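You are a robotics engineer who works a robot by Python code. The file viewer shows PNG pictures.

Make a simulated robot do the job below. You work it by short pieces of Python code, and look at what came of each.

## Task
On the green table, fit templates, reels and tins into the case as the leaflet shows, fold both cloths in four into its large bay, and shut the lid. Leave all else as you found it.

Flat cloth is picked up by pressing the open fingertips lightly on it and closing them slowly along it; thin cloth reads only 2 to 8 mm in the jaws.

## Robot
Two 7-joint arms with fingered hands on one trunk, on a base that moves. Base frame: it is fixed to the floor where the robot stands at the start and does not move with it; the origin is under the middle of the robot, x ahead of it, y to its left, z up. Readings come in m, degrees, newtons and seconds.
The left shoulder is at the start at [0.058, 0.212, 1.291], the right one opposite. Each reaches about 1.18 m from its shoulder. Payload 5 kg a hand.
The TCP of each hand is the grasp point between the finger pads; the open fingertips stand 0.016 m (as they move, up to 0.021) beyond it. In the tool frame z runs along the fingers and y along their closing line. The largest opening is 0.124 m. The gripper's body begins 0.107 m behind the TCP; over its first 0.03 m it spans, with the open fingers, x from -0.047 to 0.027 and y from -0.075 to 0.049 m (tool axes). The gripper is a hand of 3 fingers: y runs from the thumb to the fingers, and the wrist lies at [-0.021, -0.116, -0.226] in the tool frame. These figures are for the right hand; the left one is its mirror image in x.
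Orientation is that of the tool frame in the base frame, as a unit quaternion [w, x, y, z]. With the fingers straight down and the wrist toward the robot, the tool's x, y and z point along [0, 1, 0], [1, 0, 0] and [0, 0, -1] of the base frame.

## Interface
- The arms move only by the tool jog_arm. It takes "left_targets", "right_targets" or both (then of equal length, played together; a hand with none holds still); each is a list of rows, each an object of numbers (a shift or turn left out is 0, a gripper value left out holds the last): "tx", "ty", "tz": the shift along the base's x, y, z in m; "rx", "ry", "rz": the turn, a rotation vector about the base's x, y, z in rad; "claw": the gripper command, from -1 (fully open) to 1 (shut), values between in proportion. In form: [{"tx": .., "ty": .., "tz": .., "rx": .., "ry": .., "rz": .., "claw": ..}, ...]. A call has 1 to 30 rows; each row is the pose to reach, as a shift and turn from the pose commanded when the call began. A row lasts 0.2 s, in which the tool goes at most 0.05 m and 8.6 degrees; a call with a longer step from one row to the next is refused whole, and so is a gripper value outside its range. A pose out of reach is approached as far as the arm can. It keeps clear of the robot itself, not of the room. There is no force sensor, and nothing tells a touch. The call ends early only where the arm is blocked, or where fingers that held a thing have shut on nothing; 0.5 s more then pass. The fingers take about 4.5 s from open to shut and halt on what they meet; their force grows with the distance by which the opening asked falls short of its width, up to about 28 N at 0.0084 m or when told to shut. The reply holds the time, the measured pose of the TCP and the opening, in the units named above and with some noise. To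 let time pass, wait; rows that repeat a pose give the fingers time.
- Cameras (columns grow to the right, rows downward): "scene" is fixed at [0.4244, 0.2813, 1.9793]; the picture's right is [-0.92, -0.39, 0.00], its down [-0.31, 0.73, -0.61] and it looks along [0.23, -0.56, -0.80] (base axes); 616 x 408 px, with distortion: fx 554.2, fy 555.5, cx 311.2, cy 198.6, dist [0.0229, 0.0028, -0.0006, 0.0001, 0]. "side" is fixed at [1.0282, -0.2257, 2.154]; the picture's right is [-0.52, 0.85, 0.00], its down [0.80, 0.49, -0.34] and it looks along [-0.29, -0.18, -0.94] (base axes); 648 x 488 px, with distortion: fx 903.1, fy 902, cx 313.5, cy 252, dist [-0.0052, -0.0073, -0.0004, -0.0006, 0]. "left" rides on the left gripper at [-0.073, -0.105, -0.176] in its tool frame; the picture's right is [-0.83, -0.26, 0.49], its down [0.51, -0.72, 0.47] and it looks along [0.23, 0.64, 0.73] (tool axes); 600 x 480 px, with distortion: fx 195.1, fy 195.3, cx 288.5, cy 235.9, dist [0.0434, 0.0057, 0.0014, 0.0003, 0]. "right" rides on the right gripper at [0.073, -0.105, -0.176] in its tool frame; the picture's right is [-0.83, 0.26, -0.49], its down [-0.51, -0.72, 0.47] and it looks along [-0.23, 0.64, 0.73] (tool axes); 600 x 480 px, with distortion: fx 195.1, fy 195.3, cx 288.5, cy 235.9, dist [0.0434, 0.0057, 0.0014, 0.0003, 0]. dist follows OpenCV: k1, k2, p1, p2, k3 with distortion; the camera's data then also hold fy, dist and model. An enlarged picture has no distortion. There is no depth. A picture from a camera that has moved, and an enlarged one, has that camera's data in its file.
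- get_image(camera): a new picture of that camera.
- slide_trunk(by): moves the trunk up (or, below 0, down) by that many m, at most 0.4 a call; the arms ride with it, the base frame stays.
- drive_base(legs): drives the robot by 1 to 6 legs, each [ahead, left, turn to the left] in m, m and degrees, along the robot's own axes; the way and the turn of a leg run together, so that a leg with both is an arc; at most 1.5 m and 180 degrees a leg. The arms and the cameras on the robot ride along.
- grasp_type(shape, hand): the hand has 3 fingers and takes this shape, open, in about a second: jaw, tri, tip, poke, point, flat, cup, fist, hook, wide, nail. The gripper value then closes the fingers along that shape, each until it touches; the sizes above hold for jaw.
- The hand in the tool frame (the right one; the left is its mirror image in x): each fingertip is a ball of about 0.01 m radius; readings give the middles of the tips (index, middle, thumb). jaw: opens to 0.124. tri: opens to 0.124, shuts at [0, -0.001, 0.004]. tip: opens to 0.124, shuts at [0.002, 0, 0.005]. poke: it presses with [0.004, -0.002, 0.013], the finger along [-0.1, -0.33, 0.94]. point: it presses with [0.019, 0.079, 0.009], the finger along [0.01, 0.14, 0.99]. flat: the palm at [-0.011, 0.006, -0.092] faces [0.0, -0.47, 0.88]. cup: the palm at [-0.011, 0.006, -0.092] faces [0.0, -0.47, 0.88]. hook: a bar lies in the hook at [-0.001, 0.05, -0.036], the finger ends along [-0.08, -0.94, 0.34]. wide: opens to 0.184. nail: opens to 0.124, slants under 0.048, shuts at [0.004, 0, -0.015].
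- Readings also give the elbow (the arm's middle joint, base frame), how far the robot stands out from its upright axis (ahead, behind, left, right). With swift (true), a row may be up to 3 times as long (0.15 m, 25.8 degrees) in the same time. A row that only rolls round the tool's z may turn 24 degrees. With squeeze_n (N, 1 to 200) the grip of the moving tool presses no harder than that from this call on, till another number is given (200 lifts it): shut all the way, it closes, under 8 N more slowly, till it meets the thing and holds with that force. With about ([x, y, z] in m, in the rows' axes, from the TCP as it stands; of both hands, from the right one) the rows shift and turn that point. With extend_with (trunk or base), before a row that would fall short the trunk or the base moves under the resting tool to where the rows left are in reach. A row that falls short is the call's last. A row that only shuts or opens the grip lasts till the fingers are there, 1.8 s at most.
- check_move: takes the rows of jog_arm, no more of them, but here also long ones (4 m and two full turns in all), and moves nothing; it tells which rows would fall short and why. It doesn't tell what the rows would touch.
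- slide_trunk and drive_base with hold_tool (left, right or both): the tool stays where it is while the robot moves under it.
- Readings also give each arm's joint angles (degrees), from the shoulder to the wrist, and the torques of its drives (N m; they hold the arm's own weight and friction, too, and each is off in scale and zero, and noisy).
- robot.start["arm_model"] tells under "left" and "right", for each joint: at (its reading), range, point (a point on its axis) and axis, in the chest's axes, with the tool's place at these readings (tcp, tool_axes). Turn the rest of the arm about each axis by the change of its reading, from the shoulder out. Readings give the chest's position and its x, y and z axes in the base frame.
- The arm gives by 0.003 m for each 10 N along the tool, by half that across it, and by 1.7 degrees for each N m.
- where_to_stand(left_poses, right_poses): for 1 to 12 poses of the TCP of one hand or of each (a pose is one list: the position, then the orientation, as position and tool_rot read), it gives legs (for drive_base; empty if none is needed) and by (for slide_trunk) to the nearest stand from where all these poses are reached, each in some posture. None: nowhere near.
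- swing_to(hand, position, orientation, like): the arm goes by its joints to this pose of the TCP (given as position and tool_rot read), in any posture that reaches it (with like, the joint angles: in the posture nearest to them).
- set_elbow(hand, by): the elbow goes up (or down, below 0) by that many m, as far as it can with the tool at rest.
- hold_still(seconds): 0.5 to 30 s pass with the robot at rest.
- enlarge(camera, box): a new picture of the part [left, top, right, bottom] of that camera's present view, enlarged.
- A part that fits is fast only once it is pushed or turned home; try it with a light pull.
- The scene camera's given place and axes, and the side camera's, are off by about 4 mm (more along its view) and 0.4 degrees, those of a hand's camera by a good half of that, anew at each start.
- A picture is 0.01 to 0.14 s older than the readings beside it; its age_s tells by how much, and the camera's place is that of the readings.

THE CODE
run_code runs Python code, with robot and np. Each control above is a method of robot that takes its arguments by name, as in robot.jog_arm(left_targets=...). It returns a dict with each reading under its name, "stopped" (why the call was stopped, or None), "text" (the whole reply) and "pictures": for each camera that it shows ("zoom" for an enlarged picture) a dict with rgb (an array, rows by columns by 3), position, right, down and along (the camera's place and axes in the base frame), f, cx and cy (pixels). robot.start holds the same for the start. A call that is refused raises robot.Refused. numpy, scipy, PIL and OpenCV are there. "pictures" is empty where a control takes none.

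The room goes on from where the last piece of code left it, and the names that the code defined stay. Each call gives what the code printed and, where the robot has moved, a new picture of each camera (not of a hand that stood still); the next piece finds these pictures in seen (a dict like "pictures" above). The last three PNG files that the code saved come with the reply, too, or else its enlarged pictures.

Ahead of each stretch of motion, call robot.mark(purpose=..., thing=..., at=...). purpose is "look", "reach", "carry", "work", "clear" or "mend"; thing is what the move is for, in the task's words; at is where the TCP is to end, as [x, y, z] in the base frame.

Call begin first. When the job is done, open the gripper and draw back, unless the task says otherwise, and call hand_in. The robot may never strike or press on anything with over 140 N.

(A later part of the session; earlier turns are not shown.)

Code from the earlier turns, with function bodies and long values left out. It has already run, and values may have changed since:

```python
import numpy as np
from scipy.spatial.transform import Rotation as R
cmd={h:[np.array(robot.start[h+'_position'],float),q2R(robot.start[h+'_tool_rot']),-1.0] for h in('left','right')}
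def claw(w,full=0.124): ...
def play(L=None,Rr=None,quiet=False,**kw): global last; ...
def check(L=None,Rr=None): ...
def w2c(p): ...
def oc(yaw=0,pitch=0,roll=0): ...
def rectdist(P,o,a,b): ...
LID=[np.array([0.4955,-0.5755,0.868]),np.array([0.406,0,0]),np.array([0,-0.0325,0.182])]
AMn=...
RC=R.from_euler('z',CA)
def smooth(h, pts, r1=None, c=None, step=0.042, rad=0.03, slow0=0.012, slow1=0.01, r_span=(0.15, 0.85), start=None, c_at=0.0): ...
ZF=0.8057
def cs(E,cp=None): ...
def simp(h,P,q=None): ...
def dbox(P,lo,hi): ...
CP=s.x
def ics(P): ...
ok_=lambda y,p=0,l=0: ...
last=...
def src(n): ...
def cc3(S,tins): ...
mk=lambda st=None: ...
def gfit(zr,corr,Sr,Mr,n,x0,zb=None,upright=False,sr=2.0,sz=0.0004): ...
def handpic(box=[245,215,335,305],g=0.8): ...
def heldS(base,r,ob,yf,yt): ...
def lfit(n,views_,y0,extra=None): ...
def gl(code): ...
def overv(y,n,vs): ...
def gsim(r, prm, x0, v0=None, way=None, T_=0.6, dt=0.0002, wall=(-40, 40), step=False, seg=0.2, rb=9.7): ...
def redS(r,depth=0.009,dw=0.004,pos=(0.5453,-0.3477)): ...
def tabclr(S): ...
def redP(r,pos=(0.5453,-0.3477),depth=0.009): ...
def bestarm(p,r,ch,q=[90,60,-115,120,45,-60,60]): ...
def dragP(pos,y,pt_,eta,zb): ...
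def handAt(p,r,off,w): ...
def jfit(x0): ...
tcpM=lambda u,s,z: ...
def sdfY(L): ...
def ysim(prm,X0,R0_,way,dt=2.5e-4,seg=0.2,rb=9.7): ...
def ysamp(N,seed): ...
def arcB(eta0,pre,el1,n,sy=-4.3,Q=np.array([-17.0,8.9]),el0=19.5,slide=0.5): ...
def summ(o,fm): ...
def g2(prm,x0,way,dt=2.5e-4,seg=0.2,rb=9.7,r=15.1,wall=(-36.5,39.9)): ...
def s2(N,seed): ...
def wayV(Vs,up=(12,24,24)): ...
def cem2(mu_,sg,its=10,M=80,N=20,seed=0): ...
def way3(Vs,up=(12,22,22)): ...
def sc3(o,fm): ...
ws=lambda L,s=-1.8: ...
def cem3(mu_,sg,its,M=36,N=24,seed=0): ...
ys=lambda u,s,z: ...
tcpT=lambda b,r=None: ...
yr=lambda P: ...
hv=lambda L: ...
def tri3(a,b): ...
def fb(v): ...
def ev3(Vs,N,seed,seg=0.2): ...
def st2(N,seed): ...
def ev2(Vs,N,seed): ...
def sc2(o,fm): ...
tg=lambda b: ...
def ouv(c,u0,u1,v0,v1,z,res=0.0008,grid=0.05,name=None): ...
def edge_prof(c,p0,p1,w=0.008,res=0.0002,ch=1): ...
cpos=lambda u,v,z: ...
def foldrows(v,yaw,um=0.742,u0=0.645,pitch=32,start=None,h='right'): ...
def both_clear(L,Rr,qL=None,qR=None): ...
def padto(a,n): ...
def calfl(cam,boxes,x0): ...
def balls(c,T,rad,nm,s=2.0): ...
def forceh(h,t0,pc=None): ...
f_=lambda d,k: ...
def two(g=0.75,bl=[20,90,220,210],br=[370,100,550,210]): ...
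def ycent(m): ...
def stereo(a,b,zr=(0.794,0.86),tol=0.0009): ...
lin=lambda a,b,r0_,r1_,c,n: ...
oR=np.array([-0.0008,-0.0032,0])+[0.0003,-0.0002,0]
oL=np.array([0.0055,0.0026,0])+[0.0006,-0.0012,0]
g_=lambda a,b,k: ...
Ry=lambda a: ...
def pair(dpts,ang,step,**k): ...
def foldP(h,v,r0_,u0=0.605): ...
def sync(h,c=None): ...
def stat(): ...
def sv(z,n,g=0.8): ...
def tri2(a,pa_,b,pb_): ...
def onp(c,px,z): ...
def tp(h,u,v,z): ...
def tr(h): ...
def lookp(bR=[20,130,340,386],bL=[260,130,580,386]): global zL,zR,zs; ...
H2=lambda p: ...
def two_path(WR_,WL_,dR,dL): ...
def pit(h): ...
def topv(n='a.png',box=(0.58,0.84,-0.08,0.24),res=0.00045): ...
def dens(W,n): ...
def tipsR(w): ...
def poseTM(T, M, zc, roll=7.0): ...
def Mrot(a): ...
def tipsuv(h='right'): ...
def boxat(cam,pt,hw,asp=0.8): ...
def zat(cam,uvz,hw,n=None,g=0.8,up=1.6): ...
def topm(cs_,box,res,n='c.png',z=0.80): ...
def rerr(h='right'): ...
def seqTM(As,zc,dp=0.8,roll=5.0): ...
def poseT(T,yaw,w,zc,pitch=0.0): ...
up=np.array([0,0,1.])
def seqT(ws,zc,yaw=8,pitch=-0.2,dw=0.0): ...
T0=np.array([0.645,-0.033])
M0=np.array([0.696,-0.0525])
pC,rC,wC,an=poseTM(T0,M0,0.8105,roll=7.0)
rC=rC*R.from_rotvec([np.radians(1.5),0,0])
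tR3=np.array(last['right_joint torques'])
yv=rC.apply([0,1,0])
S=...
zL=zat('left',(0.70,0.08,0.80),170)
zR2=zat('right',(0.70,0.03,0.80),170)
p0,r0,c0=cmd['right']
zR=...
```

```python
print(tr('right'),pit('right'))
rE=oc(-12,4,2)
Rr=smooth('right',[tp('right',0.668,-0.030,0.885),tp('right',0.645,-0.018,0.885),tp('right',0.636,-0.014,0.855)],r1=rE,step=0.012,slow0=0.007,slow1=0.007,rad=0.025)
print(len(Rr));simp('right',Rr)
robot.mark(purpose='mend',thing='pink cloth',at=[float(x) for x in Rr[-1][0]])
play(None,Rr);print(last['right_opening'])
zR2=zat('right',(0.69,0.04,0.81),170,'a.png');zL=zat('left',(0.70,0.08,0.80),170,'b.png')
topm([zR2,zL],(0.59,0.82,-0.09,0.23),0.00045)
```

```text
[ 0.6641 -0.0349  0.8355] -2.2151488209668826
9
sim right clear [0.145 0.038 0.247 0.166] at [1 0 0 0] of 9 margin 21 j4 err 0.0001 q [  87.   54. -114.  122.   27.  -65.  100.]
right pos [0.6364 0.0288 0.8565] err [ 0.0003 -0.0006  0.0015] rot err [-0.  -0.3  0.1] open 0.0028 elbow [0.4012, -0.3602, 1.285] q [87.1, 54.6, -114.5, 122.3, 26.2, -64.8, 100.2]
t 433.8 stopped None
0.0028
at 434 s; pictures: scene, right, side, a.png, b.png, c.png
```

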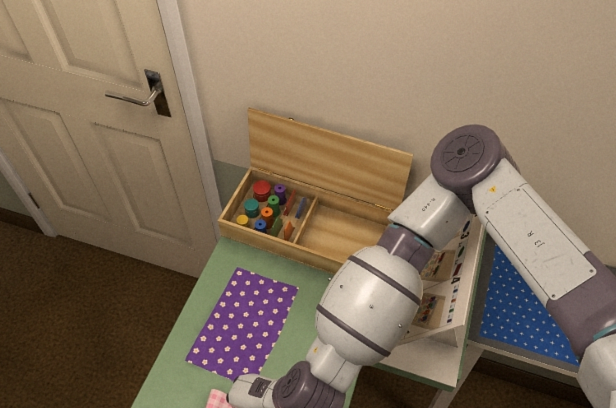

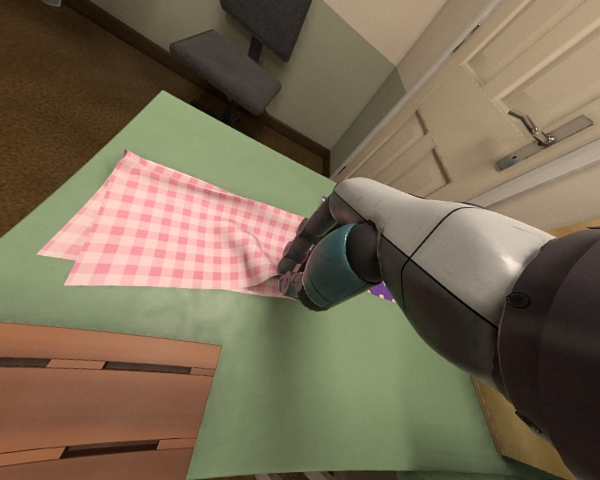

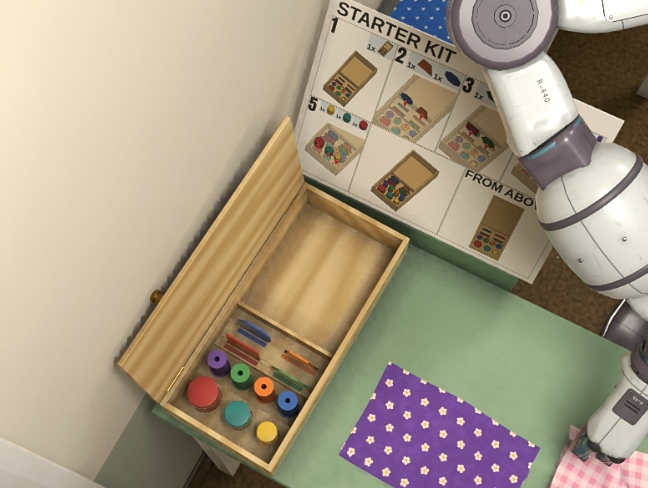

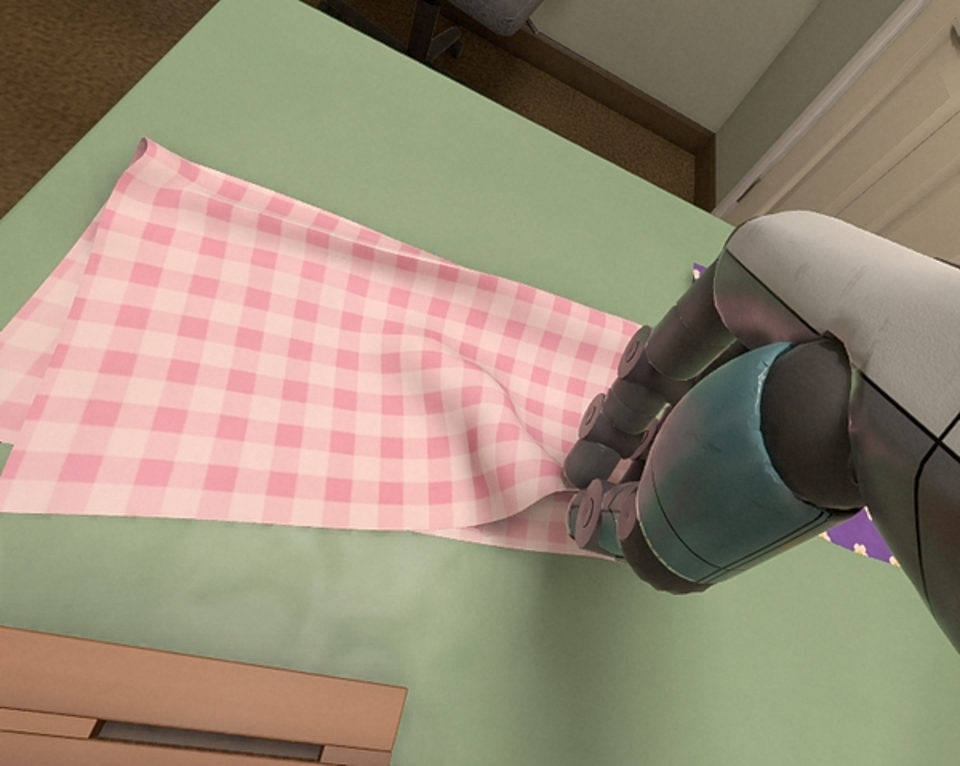

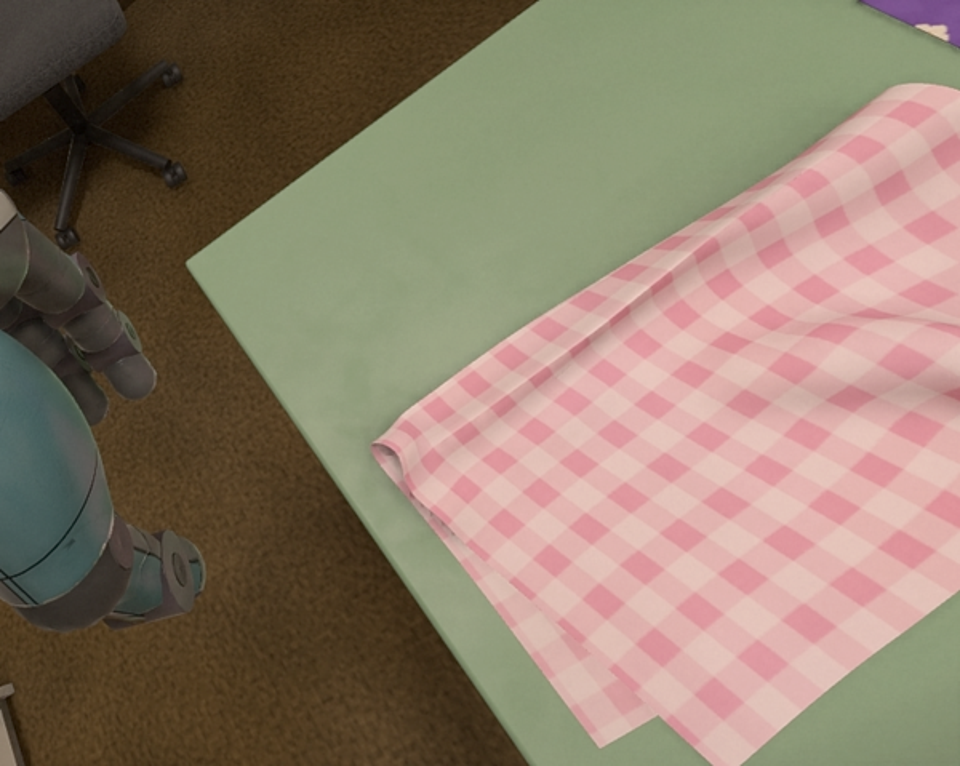

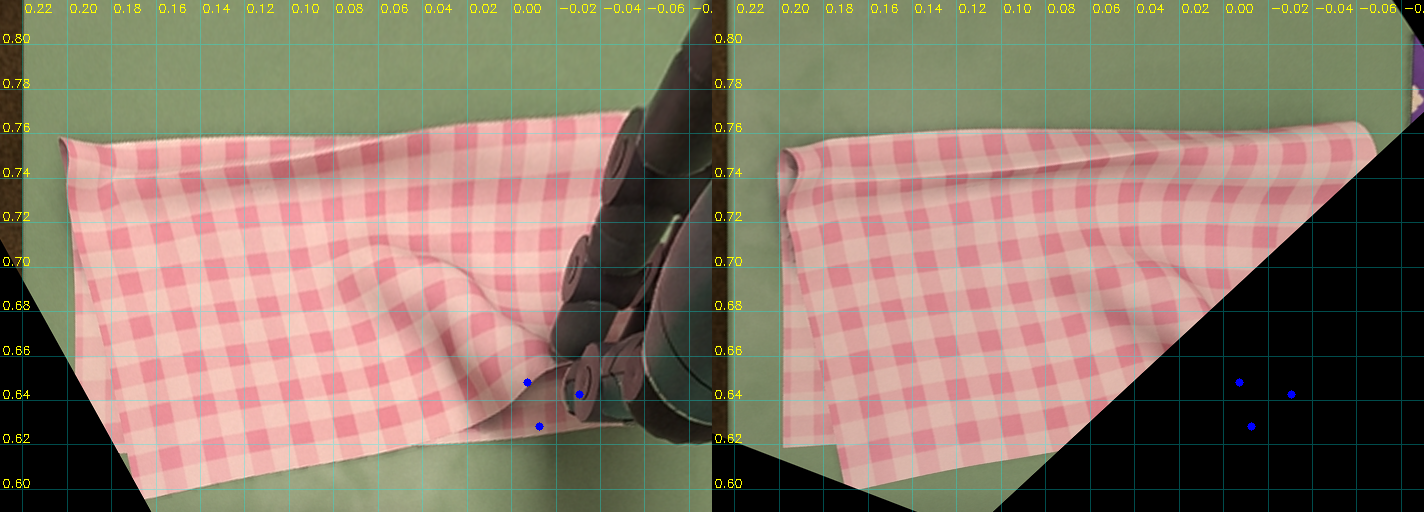

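```python
def tipsL(w): return [t*np.array([-1,1,1]) for t in tipsR(w)]
def poseLT(T,yaw,w,zc,pitch):
    r=oc(yaw,pitch);return cpos(T[0],T[1],zc)-oL-r.apply(tipsL(w)[2]),r
wl=0.04
pD,rD=poseLT((0.610,0.148),-60,wl,0.8098,-10)
pE,_=poseLT((0.606,0.178),-60,wl,0.8098,-10)
print([w2c(pD+oL+rD.apply(t)).round(3) for t in tipsL(wl)])
L=smooth('left',[pD+[0.02,0.03,0.05],pD+[0,0,0.007]],r1=rD,c=claw(wl),step=0.03,slow1=0.006,r_span=(0.0,0.7))
fin=[[pD,rD,claw(wl)],[pE,rD,claw(wl)]]
print(len(L));simp('left',L+fin);both_clear(L+fin,[cmd['right']]);check(L+fin,None)
zR3=zat('right',(0.565,0.04,0.81),60,'a.png')
print(onp(zR2,(407/1.6,688/1.6),0.82),onp(zR2,(407/1.6,688/1.6),0.83))
```

```text
[array([0.632, 0.092, 0.819]), array([0.654, 0.104, 0.819]), array([0.61 , 0.148, 0.81 ])]
14
sim left clear [0.731 0.326 0.677 0.139] at [13 14 14 14] of 16 margin 29 j4 err 0.0001 q [ 68.  43. -98. 114.  25. -33.  41.]
arms apart 0.074 at row 11 spheres [19. 20.]
every row is in reach
left fingertips at the last pose, as now bent (base frame): [[0.618, 0.152, 0.821], [0.639, 0.166, 0.821], [0.582, 0.222, 0.808]]
[0.5647 0.0321 0.82  ] [0.5644 0.0339 0.83  ]
at 434 s; pictures: scene, side, a.png
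```

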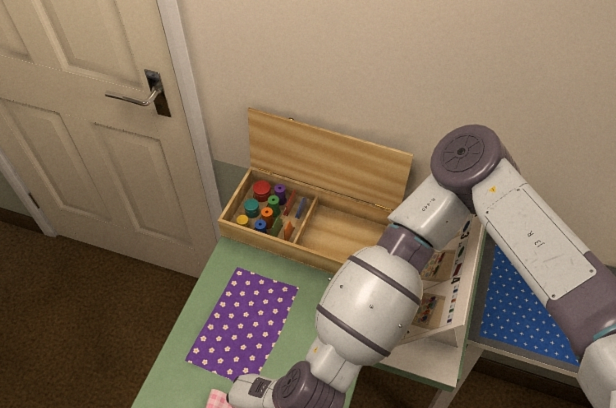

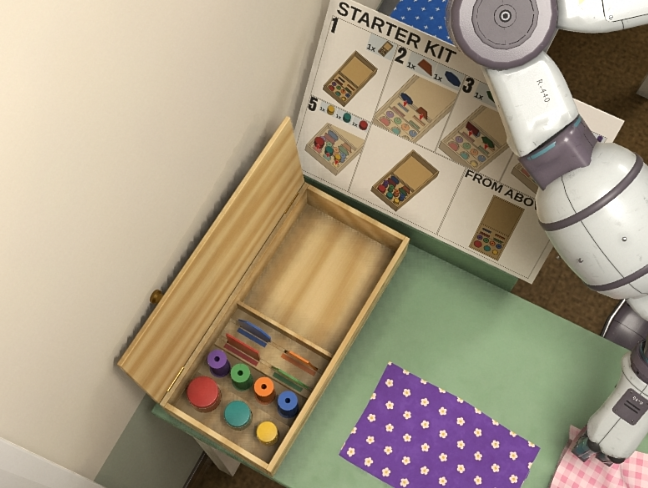

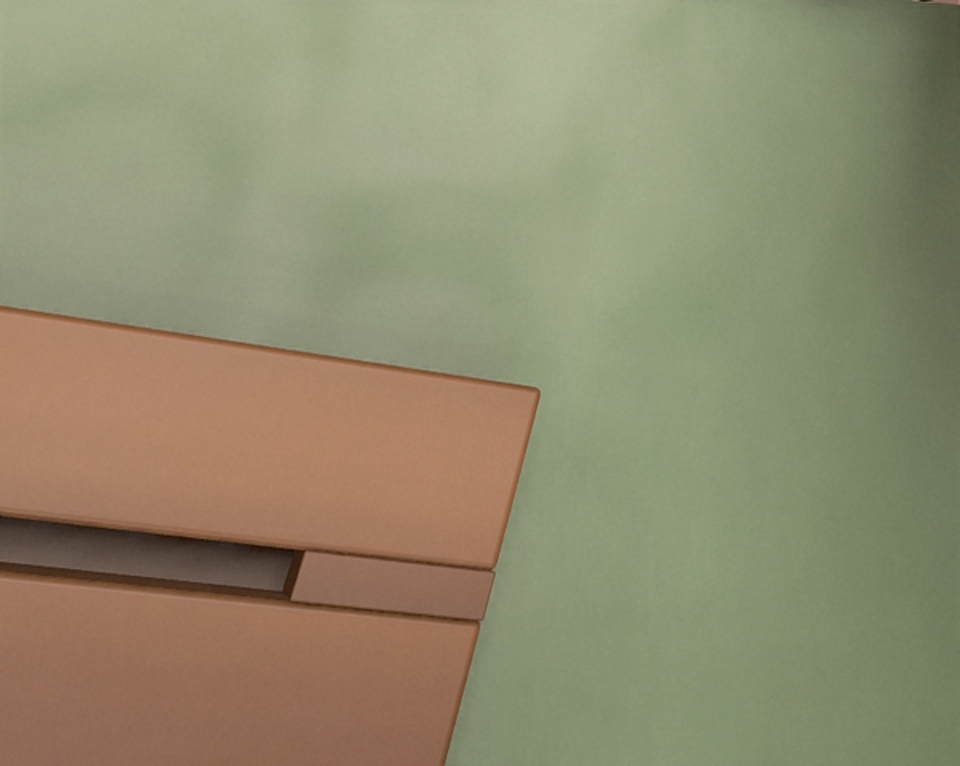

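```python
pD,rD=poseLT((0.610,0.148),-68,wl,0.8098,-9);pE,_=poseLT((0.606,0.177),-68,wl,0.8098,-9)
L=smooth('left',[pD+[0.025,0.03,0.05],pD+[0,0,0.007]],r1=rD,c=claw(wl),step=0.03,slow1=0.006,r_span=(0.0,0.75))
o=both_clear(L+[[pD,rD,0]],[cmd['right']]);simp('left',L)
robot.mark(purpose='mend',thing='pink cloth',at=[float(x) for x in pD])
play(L,None,quiet=True);tL3=np.array(last['left_joint torques']);rerr('left');print(tipsuv('left').round(4),last['stopped'])
play([[pD+up*d,rD,claw(wl)] for d in(0.003,0.001,0)],None,quiet=True);forceh('left',tL3);rerr('left');print(tipsuv('left').round(4))
zR2=zat('right',(0.65,0.10,0.81),150,'a.png');zL=zat('left',(0.62,0.14,0.80),100,'b.png')
```

```text
arms apart 0.072 at row 12 spheres [19. 20.]
sim left clear [0.726 0.322 0.673 0.148] at [14 14 14 14] of 15 margin 32 j4 err 0.0001 q [  72.   39. -100.  111.   37.  -30.   29.]
left rot err tool axes [ 0.26  0.13 -0.01] pos err [0.0001 0.0001 0.0008]
[[0.6241 0.0898 0.8262]
 [0.647  0.0993 0.8255]
 [0.6093 0.1495 0.8181]] None
left force on hand (u,v,z) [ 2.  -1.7 -0. ] res [ 0.7 -0.8 -1.1  0.7 -0.4 -0.2  0. ]
left rot err tool axes [ 0.26  0.14 -0.12] pos err [0.0001 0.0001 0.0025]
[[0.6242 0.0898 0.8209]
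 [0.6471 0.0994 0.8202]
 [0.61   0.1483 0.8125]]
at 438 s; pictures: scene, left, side, a.png, b.png
```

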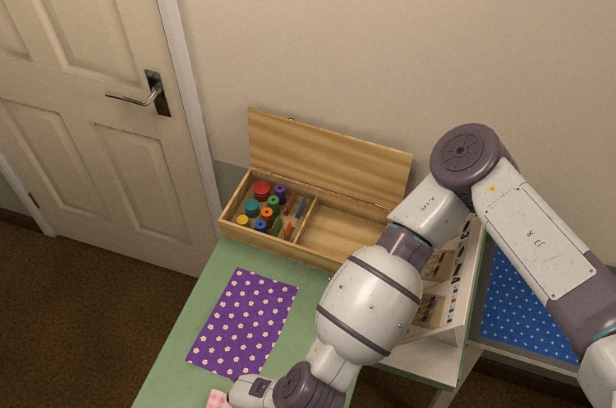

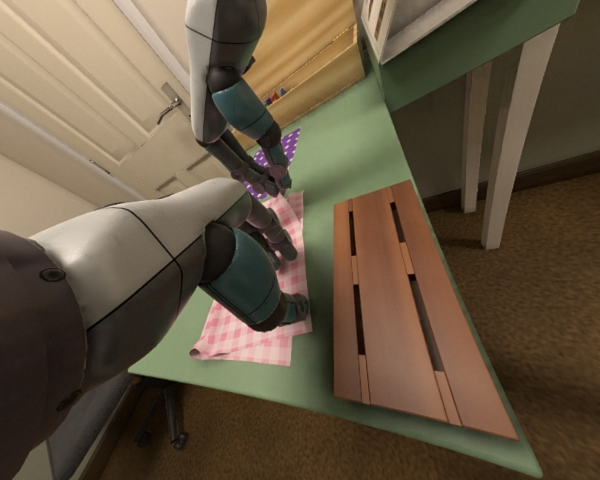

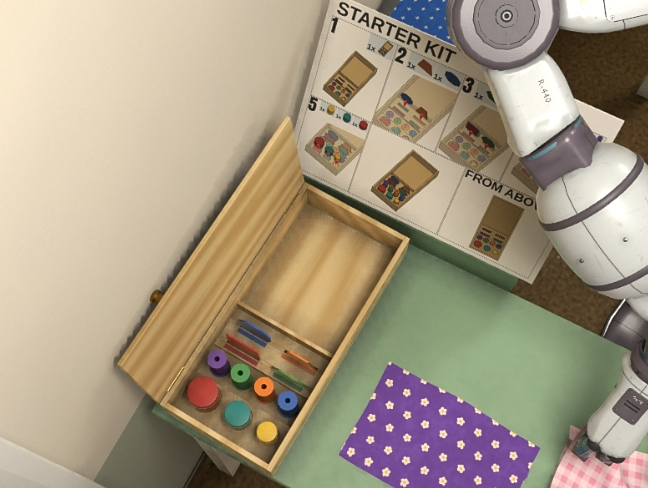

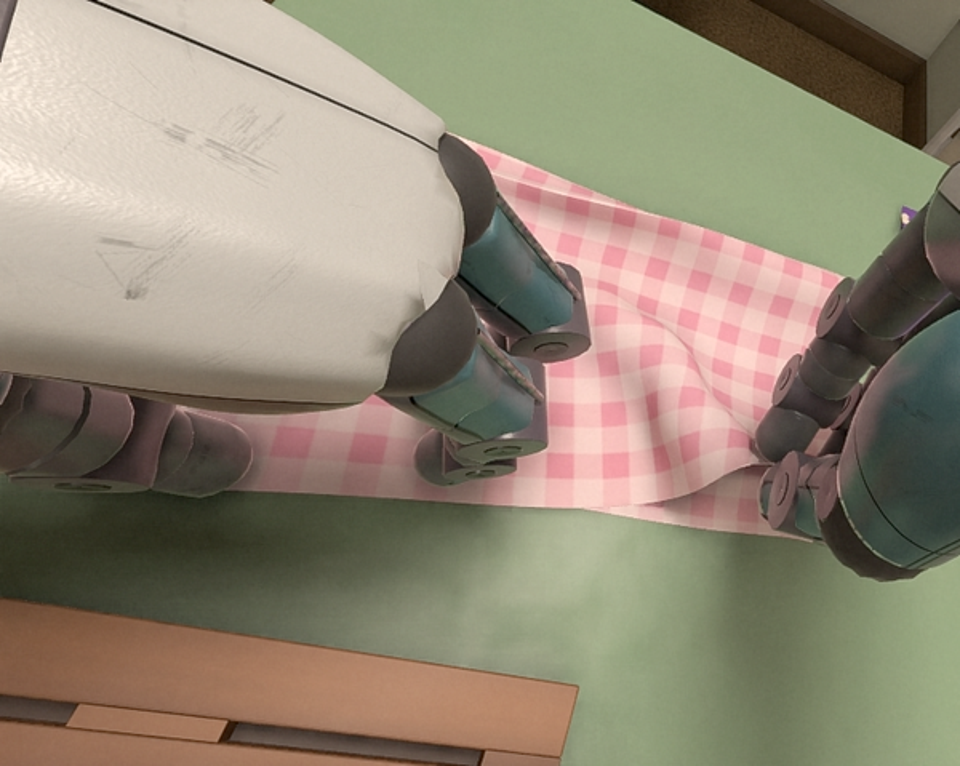

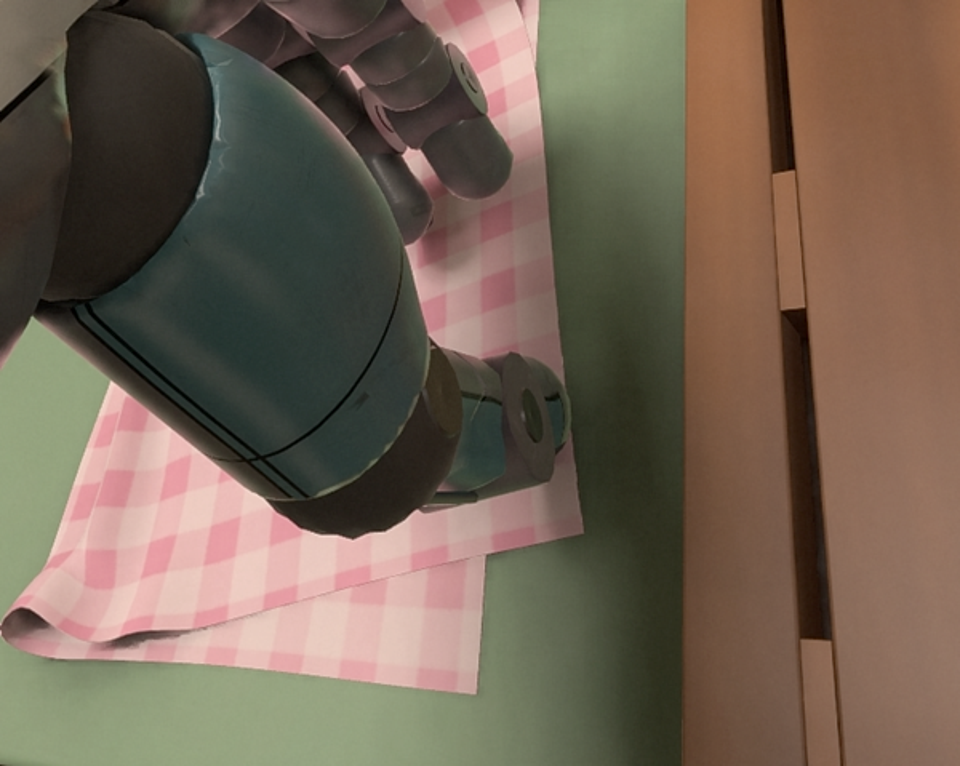

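```python
play([[pD-up*0.002,rD,claw(wl)]],None,quiet=True);forceh('left',tL3);rerr('left');print(tipsuv('left').round(4))
L=lin(pD-up*0.002,pE-up*0.002,rD,rD,claw(wl),6)
Rr=lin(cmd['right'][0],tp('right',0.624,-0.014,0.842),cmd['right'][1],cmd['right'][1],1.0,6)
both_clear(L,Rr)
play(L,Rr,quiet=True);forceh('left',tL3);rerr('left');print(tipsuv('left').round(4),last['right_opening'])
zR2=zat('right',(0.66,0.07,0.81),170,'a.png');zL=zat('left',(0.63,0.14,0.80),130,'b.png')
topm([zR2,zL],(0.58,0.80,-0.09,0.23),0.00045)
```

```text
left force on hand (u,v,z) [-0.2  1.4  7.1] res [ 1.3 -1.3 -0.8  0.3 -0.  -0.3 -0.1]
left rot err tool axes [ 0.4   0.05 -0.01] pos err [-0.0001  0.0002  0.0043]
[[0.6239 0.0899 0.8206]
 [0.6468 0.0994 0.8199]
 [0.6098 0.1485 0.8123]]
arms apart 0.082 at row 0 spheres [19. 20.]
left force on hand (u,v,z) [ 0.3 -2.8  6.6] res [ 1.  -1.1 -0.2  0.2  0.1 -0.3 -0.1]
left rot err tool axes [ 0.29  0.03 -0.13] pos err [ 0.0005 -0.0009  0.0046]
[[0.6205 0.1178 0.821 ]
 [0.6434 0.1273 0.8202]
 [0.6053 0.1776 0.8125]] 0.0028
at 441 s; pictures: scene, right, left, side, a.png, b.png, c.png
```

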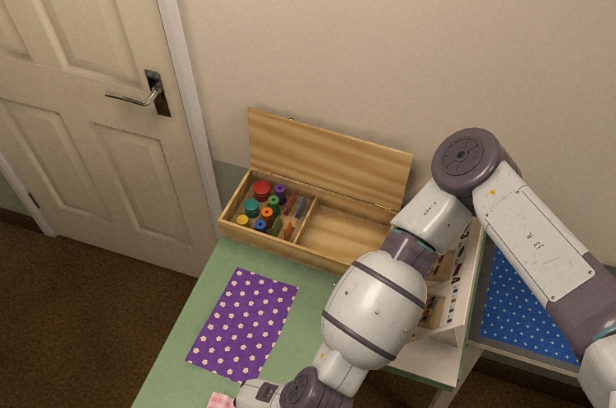

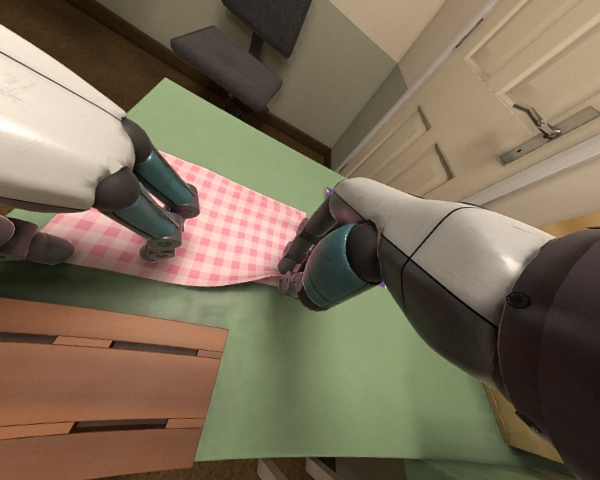

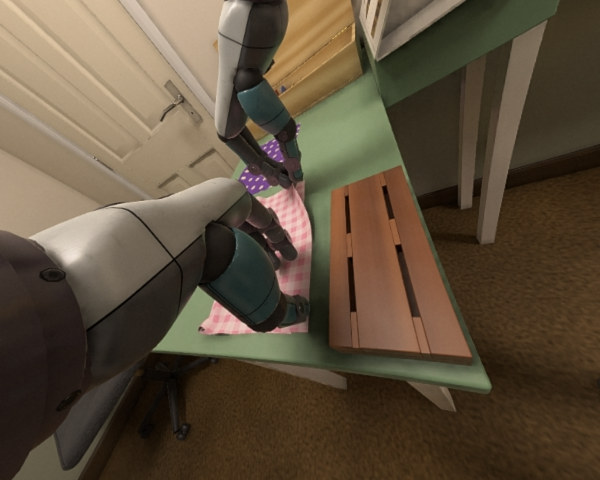

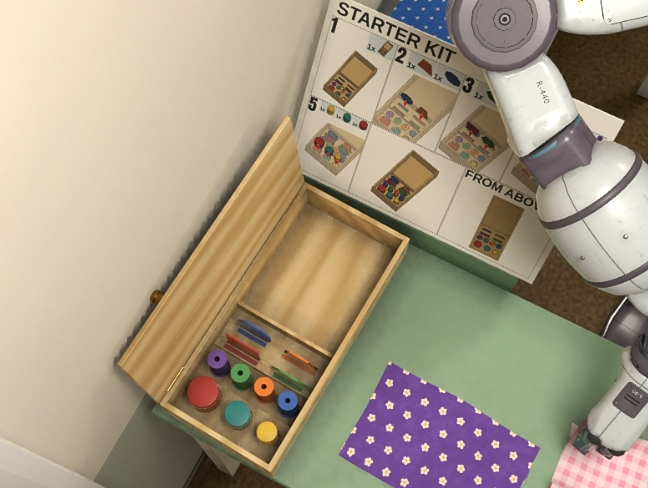

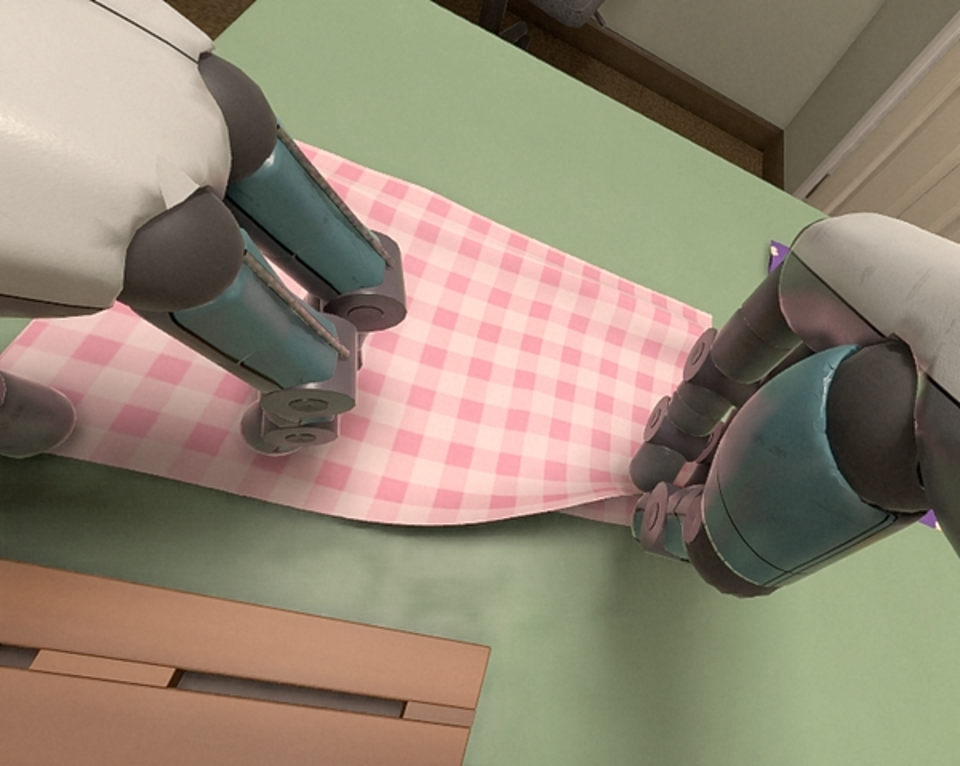

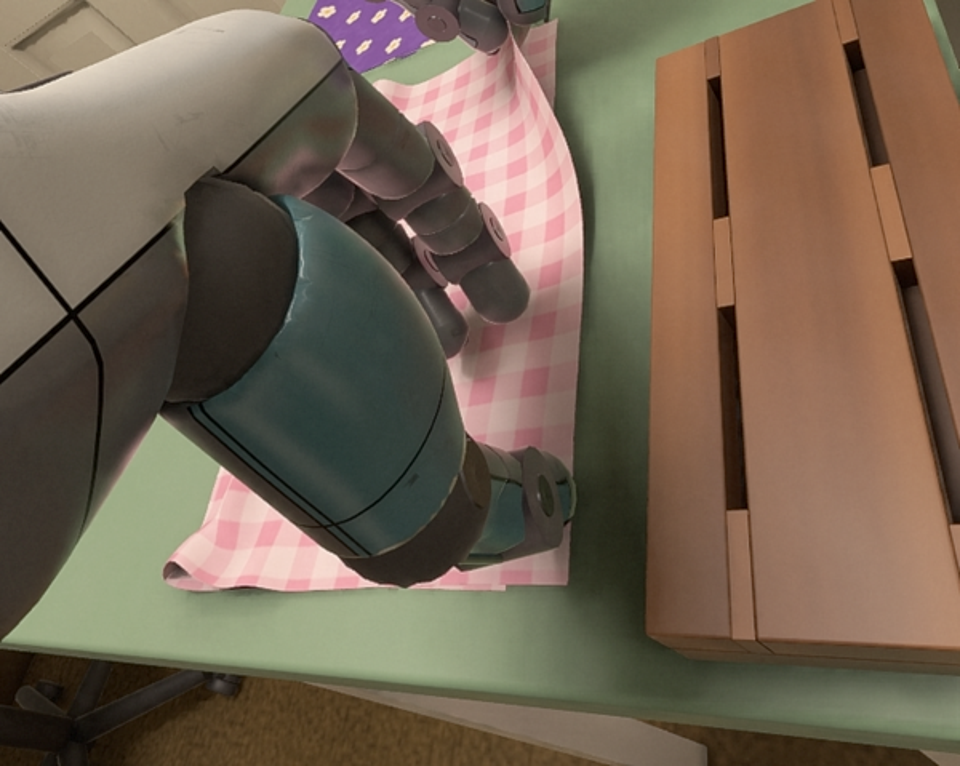

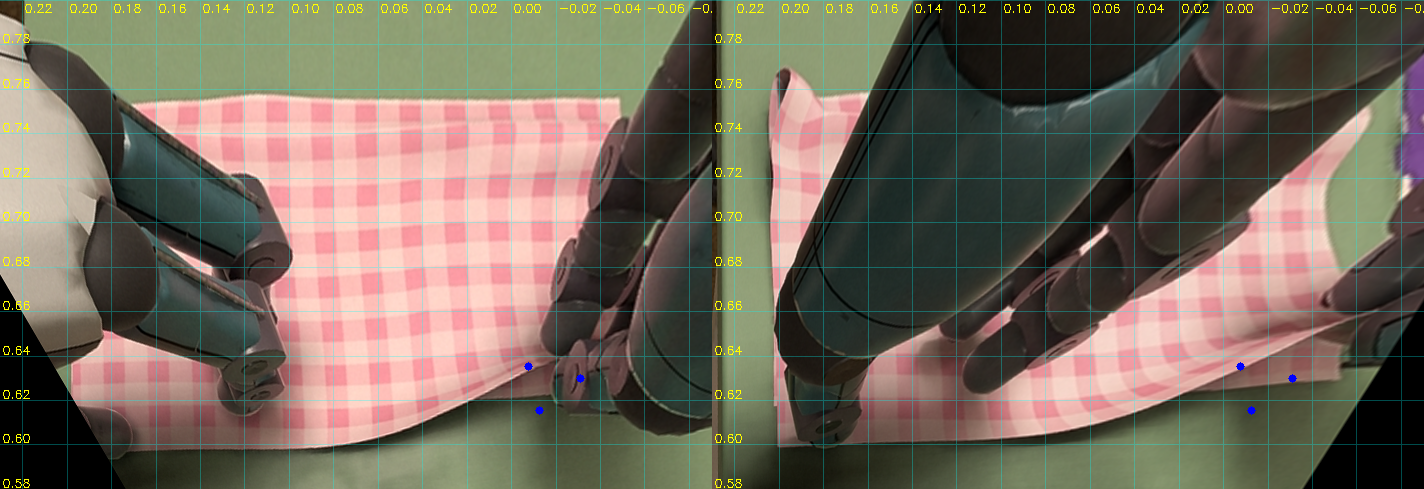

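```python
print({k:(v if k!='rg' else np.round(v)) for k,v in AMn['right'].items() if k=='rg'})
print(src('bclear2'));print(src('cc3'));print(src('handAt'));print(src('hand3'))
for nm,(u,v) in dict(pink=(0.735,0.075),purple=(0.818,-0.21)).items():
  for yaw in(-90,-75,90):
    P=smooth('right',[tp('right',0.66,-0.02,0.87),tp('right',u,v,0.86),tp('right',u,v,0.817)],r1=oc(yaw,0),step=0.03)
    print(nm,yaw,end=' ');simp('right',P)
```

```text
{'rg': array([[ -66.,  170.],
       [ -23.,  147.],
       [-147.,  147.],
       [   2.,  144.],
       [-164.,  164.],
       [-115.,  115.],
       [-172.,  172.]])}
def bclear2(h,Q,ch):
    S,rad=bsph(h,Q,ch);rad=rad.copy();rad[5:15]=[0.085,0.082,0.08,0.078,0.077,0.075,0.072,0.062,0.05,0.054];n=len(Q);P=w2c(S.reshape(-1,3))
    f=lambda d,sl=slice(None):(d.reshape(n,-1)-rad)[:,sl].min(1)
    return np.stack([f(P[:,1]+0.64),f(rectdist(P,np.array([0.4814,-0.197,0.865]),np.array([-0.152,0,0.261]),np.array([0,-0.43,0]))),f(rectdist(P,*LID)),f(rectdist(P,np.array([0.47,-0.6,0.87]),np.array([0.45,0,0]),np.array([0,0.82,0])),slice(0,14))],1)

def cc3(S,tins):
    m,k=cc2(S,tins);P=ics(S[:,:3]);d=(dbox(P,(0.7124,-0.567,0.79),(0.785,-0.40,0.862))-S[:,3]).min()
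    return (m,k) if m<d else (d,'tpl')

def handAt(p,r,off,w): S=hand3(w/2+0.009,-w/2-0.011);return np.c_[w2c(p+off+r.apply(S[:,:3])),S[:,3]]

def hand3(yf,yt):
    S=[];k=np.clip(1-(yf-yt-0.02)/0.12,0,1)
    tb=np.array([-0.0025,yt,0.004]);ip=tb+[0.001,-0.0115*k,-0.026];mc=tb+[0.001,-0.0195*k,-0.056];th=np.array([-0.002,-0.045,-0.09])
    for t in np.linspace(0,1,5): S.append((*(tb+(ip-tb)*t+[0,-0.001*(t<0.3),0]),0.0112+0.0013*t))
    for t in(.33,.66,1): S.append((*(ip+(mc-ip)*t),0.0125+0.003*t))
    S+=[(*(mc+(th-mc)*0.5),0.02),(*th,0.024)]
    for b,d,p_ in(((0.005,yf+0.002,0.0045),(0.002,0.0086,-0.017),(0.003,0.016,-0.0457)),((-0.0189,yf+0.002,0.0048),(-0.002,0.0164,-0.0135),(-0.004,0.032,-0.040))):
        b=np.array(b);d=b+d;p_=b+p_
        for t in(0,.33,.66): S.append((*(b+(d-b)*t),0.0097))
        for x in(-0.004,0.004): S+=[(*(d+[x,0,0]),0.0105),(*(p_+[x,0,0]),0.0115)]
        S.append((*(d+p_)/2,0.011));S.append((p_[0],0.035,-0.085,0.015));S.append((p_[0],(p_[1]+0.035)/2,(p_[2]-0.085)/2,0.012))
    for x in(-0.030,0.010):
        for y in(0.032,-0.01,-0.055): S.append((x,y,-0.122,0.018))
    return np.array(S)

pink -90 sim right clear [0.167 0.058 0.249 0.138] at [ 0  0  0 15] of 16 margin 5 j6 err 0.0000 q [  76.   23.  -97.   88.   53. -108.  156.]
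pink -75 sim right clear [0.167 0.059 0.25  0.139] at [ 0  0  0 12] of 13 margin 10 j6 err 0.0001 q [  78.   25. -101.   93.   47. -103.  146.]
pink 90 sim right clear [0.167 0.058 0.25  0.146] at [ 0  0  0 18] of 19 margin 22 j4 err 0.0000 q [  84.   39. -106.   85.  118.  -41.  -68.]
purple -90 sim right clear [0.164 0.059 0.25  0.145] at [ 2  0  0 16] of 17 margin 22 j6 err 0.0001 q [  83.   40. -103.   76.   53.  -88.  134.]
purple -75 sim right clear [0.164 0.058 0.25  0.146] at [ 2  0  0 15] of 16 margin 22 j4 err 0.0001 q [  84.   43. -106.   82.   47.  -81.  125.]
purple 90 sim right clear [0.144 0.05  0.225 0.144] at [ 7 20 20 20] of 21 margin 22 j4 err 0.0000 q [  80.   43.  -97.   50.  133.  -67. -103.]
at 441 s; pictures: none, as the robot has not moved
```

```python
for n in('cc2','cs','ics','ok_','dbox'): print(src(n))
print(LID,CP)
def cbay(p,r,w):
    S=handAt(p,r,oR,w);P=ics(S[:,:3]);rad=S[:,3]
    B=dict(back=((0.4955,-0.575,0.79),(0.9015,-0.5665,0.8677)),front=((0.4955,-0.3964,0.79),(0.9015,-0.3884,0.8677)),near=((0.4955,-0.575,0.79),(0.5035,-0.3884,0.8677)),div=((0.7064,-0.57,0.79),(0.7124,-0.39,0.843)),tpl=((0.7124,-0.567,0.79),(0.785,-0.40,0.862)))
    o={k:(dbox(P,*b)-rad).min() for k,b in B.items()};o['lid']=(rectdist(S[:,:3],*LID)-rad).min();o['floor']=(S[:,2]-0.003-rad-ZF).min();return o
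def fm(o): return ' '.join('%s %.0f'%(k,v*1000) for k,v in o.items())
print(cs(0.66,-0.535,0.84))
```

```text
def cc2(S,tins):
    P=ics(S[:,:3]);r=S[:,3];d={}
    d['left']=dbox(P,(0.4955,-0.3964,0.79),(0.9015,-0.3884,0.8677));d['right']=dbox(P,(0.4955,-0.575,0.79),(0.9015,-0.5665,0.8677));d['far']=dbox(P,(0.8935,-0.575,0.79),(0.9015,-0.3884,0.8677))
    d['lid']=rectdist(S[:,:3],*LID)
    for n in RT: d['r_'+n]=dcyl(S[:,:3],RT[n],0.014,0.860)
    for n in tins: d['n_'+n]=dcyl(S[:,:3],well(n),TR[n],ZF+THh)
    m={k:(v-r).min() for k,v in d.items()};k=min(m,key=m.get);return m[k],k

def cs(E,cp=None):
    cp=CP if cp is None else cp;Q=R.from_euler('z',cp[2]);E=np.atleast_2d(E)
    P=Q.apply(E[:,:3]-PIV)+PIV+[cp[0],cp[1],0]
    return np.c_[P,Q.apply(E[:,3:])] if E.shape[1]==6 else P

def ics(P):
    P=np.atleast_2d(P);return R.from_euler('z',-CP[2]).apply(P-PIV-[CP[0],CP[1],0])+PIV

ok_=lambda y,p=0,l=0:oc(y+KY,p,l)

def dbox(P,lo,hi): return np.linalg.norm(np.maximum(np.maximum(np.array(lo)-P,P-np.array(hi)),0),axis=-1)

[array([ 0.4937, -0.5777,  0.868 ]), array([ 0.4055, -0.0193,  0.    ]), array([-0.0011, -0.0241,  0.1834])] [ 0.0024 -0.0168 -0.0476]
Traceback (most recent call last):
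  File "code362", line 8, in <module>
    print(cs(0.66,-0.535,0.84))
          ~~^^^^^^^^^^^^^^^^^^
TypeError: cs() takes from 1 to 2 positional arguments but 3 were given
at 441 s; pictures: none, as the robot has not moved
```

```python
def tb(u,v,z): return tp('right',*cs([u,v,z])[0])
for (u,v) in((0.655,-0.53),(0.665,-0.54)):
  for yaw,pt,ln in((-45,-10,0),(-45,-20,0),(-45,-20,-10),(-45,-30,0),(-60,-20,0),(-70,-20,0),(-45,-15,-10)):
    p=tb(u,v,0.84);r=ok_(yaw,pt,ln)
    P=smooth('right',[tp('right',0.66,-0.1,1.0),tb(0.56,-0.43,1.0),p],r1=r,step=0.04)
    print((u,v),yaw,pt,ln,fm(cbay(p,r,0.0)),'| open',fm({k:x for k,x in cbay(p,r,0.03).items() if k in('back','lid','div')}),end=' ');simp('right',P)
print('near-front')
for yaw,pt,ln in((-39,25,0),(-39,35,0)):
    p=tb(0.555,-0.435,0.84);r=ok_(yaw,pt,ln);P=smooth('right',[tp('right',0.66,-0.1,1.0),tb(0.67,-0.54,1.0),p],r1=r,step=0.04)
    print(yaw,pt,ln,fm(cbay(p,r,0.0)),end=' ');simp('right',P)
```

```text
(0.655, -0.53) -45 -10 0 back -11 front 83 near 95 div 23 tpl 27 lid -9 floor 14 | open back -10 div 16 lid -10 sim right clear [ 0.061 -0.004  0.017  0.154] at [20 19 20 20] of 21 margin 16 j4 err 0.0001 q [  90.   78. -121.   91.   20.  -43.  107.]
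(0.655, -0.53) -45 -20 0 back -8 front 69 near 76 div 27 tpl 29 lid -3 floor 12 | open back -10 div 20 lid -11 sim right clear [ 0.075 -0.026  0.03   0.127] at [11 19 20 20] of 21 margin 14 j4 err 0.0001 q [  87.   78. -121.   94.    3.  -50.  122.]
(0.655, -0.53) -45 -20 -10 back -5 front 59 near 88 div 24 tpl 27 lid 4 floor 13 | open back -10 div 18 lid -6 sim right clear [ 0.074 -0.01   0.044  0.126] at [12 20 20 20] of 21 margin 15 j4 err 0.0001 q [  87.   75. -121.   93.   10.  -59.  113.]
(0.655, -0.53) -45 -30 0 back -5 front 53 near 56 div 30 tpl 32 lid 4 floor 11 | open back -9 div 21 lid -5 sim right clear [ 0.075 -0.048  0.043  0.094] at [11 18 20 20] of 21 margin 13 j4 err 0.0001 q [  82.   76. -121.   94.  -10.  -58.  133.]
(0.655, -0.53) -60 -20 0 back -6 front 59 near 86 div 28 tpl 30 lid -1 floor 12 | open back -10 div 24 lid -10 sim right clear [ 0.074 -0.006  0.035  0.126] at [12 20 20 20] of 21 margin 14 j4 err 0.0001 q [  88.   74. -121.   93.   14.  -63.  125.]
(0.655, -0.53) -70 -20 0 back -4 front 54 near 96 div 29 tpl 32 lid 1 floor 12 | open back -10 div 27 lid -11 sim right clear [0.075 0.011 0.038 0.125] at [13 18 20 20] of 21 margin 15 j4 err 0.0001 q [  88.   70. -120.   91.   21.  -71.  128.]
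(0.655, -0.53) -45 -15 -10 back -7 front 66 near 98 div 23 tpl 26 lid 0 floor 14 | open back -10 div 15 lid -10 sim right clear [0.074 0.001 0.037 0.141] at [12 20 20 20] of 21 margin 16 j4 err 0.0001 q [  89.   75. -121.   92.   17.  -56.  107.]
(0.665, -0.54) -45 -10 0 back -10 front 92 near 102 div 14 tpl 17 lid -10 floor 14 | open back -10 div 8 lid -11 sim right clear [0.051 0.001 0.007 0.154] at [20 18 20 20] of 21 margin 16 j4 err 0.0001 q [  91.   77. -121.   89.   22.  -42.  106.]
(0.665, -0.54) -45 -20 0 back -10 front 78 near 83 div 18 tpl 19 lid -11 floor 12 | open back -10 div 10 lid -7 sim right clear [ 0.065 -0.022  0.02   0.126] at [20 18 20 20] of 21 margin 15 j4 err 0.0001 q [  87.   77. -121.   91.    4.  -48.  121.]
(0.665, -0.54) -45 -20 -10 back -10 front 68 near 96 div 15 tpl 17 lid -6 floor 13 | open back -10 div 10 lid -11 sim right clear [ 0.074 -0.005  0.034  0.126] at [12 20 20 20] of 21 margin 15 j4 err 0.0001 q [  88.   74. -121.   91.   10.  -58.  112.]
(0.665, -0.54) -45 -30 0 back -10 front 60 near 63 div 20 tpl 22 lid -6 floor 11 | open back -10 div 12 lid -10 sim right clear [ 0.075 -0.042  0.033  0.094] at [10 18 20 20] of 21 margin 13 j4 err 0.0001 q [  83.   76. -121.   92.  -10.  -57.  133.]
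(0.665, -0.54) -60 -20 0 back -10 front 67 near 94 div 19 tpl 20 lid -11 floor 12 | open back -10 div 14 lid -4 sim right clear [ 0.07  -0.001  0.025  0.126] at [20 19 20 20] of 21 margin 14 j4 err 0.0001 q [  88.   73. -121.   91.   15.  -62.  124.]
(0.665, -0.54) -70 -20 0 back -10 front 62 near 104 div 20 tpl 22 lid -9 floor 12 | open back -10 div 18 lid -4 sim right clear [0.073 0.015 0.028 0.125] at [21 19 21 21] of 22 margin 15 j4 err 0.0001 q [  88.   70. -120.   89.   22.  -69.  127.]
(0.665, -0.54) -45 -15 -10 back -10 front 75 near 106 div 14 tpl 16 lid -10 floor 14 | open back -10 div 9 lid -9 sim right clear [0.071 0.005 0.027 0.141] at [20 20 20 20] of 21 margin 16 j4 err 0.0001 q [  89.   74. -121.   90.   18.  -54.  106.]
near-front
-39 25 0 back 64 front 20 near 29 div 96 tpl 93 lid 57 floor 13 sim right clear [0.023 0.016 0.005 0.19 ] at [16 23 17  0] of 24 margin 18 j4 err 0.0001 q [  96.   82. -120.   94.   74.  -49.   59.]
-39 35 0 back 54 front 22 near 29 div 83 tpl 79 lid 45 floor 11 sim right clear [ 0.013  0.032 -0.006  0.19 ] at [16 23 17  0] of 24 margin 18 j4 err 0.0001 q [  94.   78. -119.   86.   90.  -55.   47.]
at 441 s; pictures: none, as the robot has not moved
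```

```python
r0=cmd['right'][1];pF=tp('right',0.613,-0.020,0.820)
Rr=lin(cmd['right'][0],pF,r0,r0,1.0,4)
robot.mark(purpose='work',thing='pink cloth',at=[float(x) for x in pF])
play(None,Rr,quiet=True)
Rr=[[pF+RC.apply(d),r0,claw(0.038)] for d in([0,0,0.001],[-0.001,0,0.003],[-0.002,0,0.006],[-0.002,0,0.012],[0,0,0.022],[0.006,0,0.036],[0.016,0.002,0.05],[0.028,0.004,0.06])]
L=smooth('left',[cmd['left'][0]+[0,0.005,0.04],tp('left',0.70,0.30,0.91),tp('left',0.77,0.35,0.93)],r1=oc(-30,3),step=0.04,slow0=0.008,r_span=(0.2,0.95))
print(len(L));both_clear(L,Rr);simp('left',L)
robot.mark(purpose='clear',thing='pink cloth',at=[float(x) for x in Rr[-1][0]])
play(L,Rr)
zR2=zat('right',(0.67,0.05,0.81),190,'a.png');zL=zat('left',(0.68,0.08,0.80),130,'b.png')
topm([zR2,zL],(0.58,0.80,-0.09,0.23),0.00045)
```

```text
12
arms apart 0.076 at row 1 spheres [19. 20.]
sim left clear [0.757 0.348 0.703 0.166] at [0 0 0 0] of 12 margin 27 j4 err 0.0000 q [ 84.  55. -95. 110.  51. -48.  42.]
left pos [0.7402 0.3955 0.9311] err [-0.0002 -0.0008  0.0011] rot err [-0.2  0.  -0.1] open 0.0413 elbow [0.4, 0.8039, 1.2782] q [83.9, 54.7, -95.3, 110.1, 51.7, -48.3, 42.3]
right pos [0.6412 0.027  0.8805] err [-0.     -0.0007  0.0005] rot err [-0.  -0.3  0.1] open 0.0378 elbow [0.399, -0.365, 1.298] q [89.6, 55.5, -114.0, 123.6, 28.9, -65.5, 98.6]
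t 445.4 stopped None
at 445 s; pictures: scene, right, left, side, a.png, b.png, c.png
```

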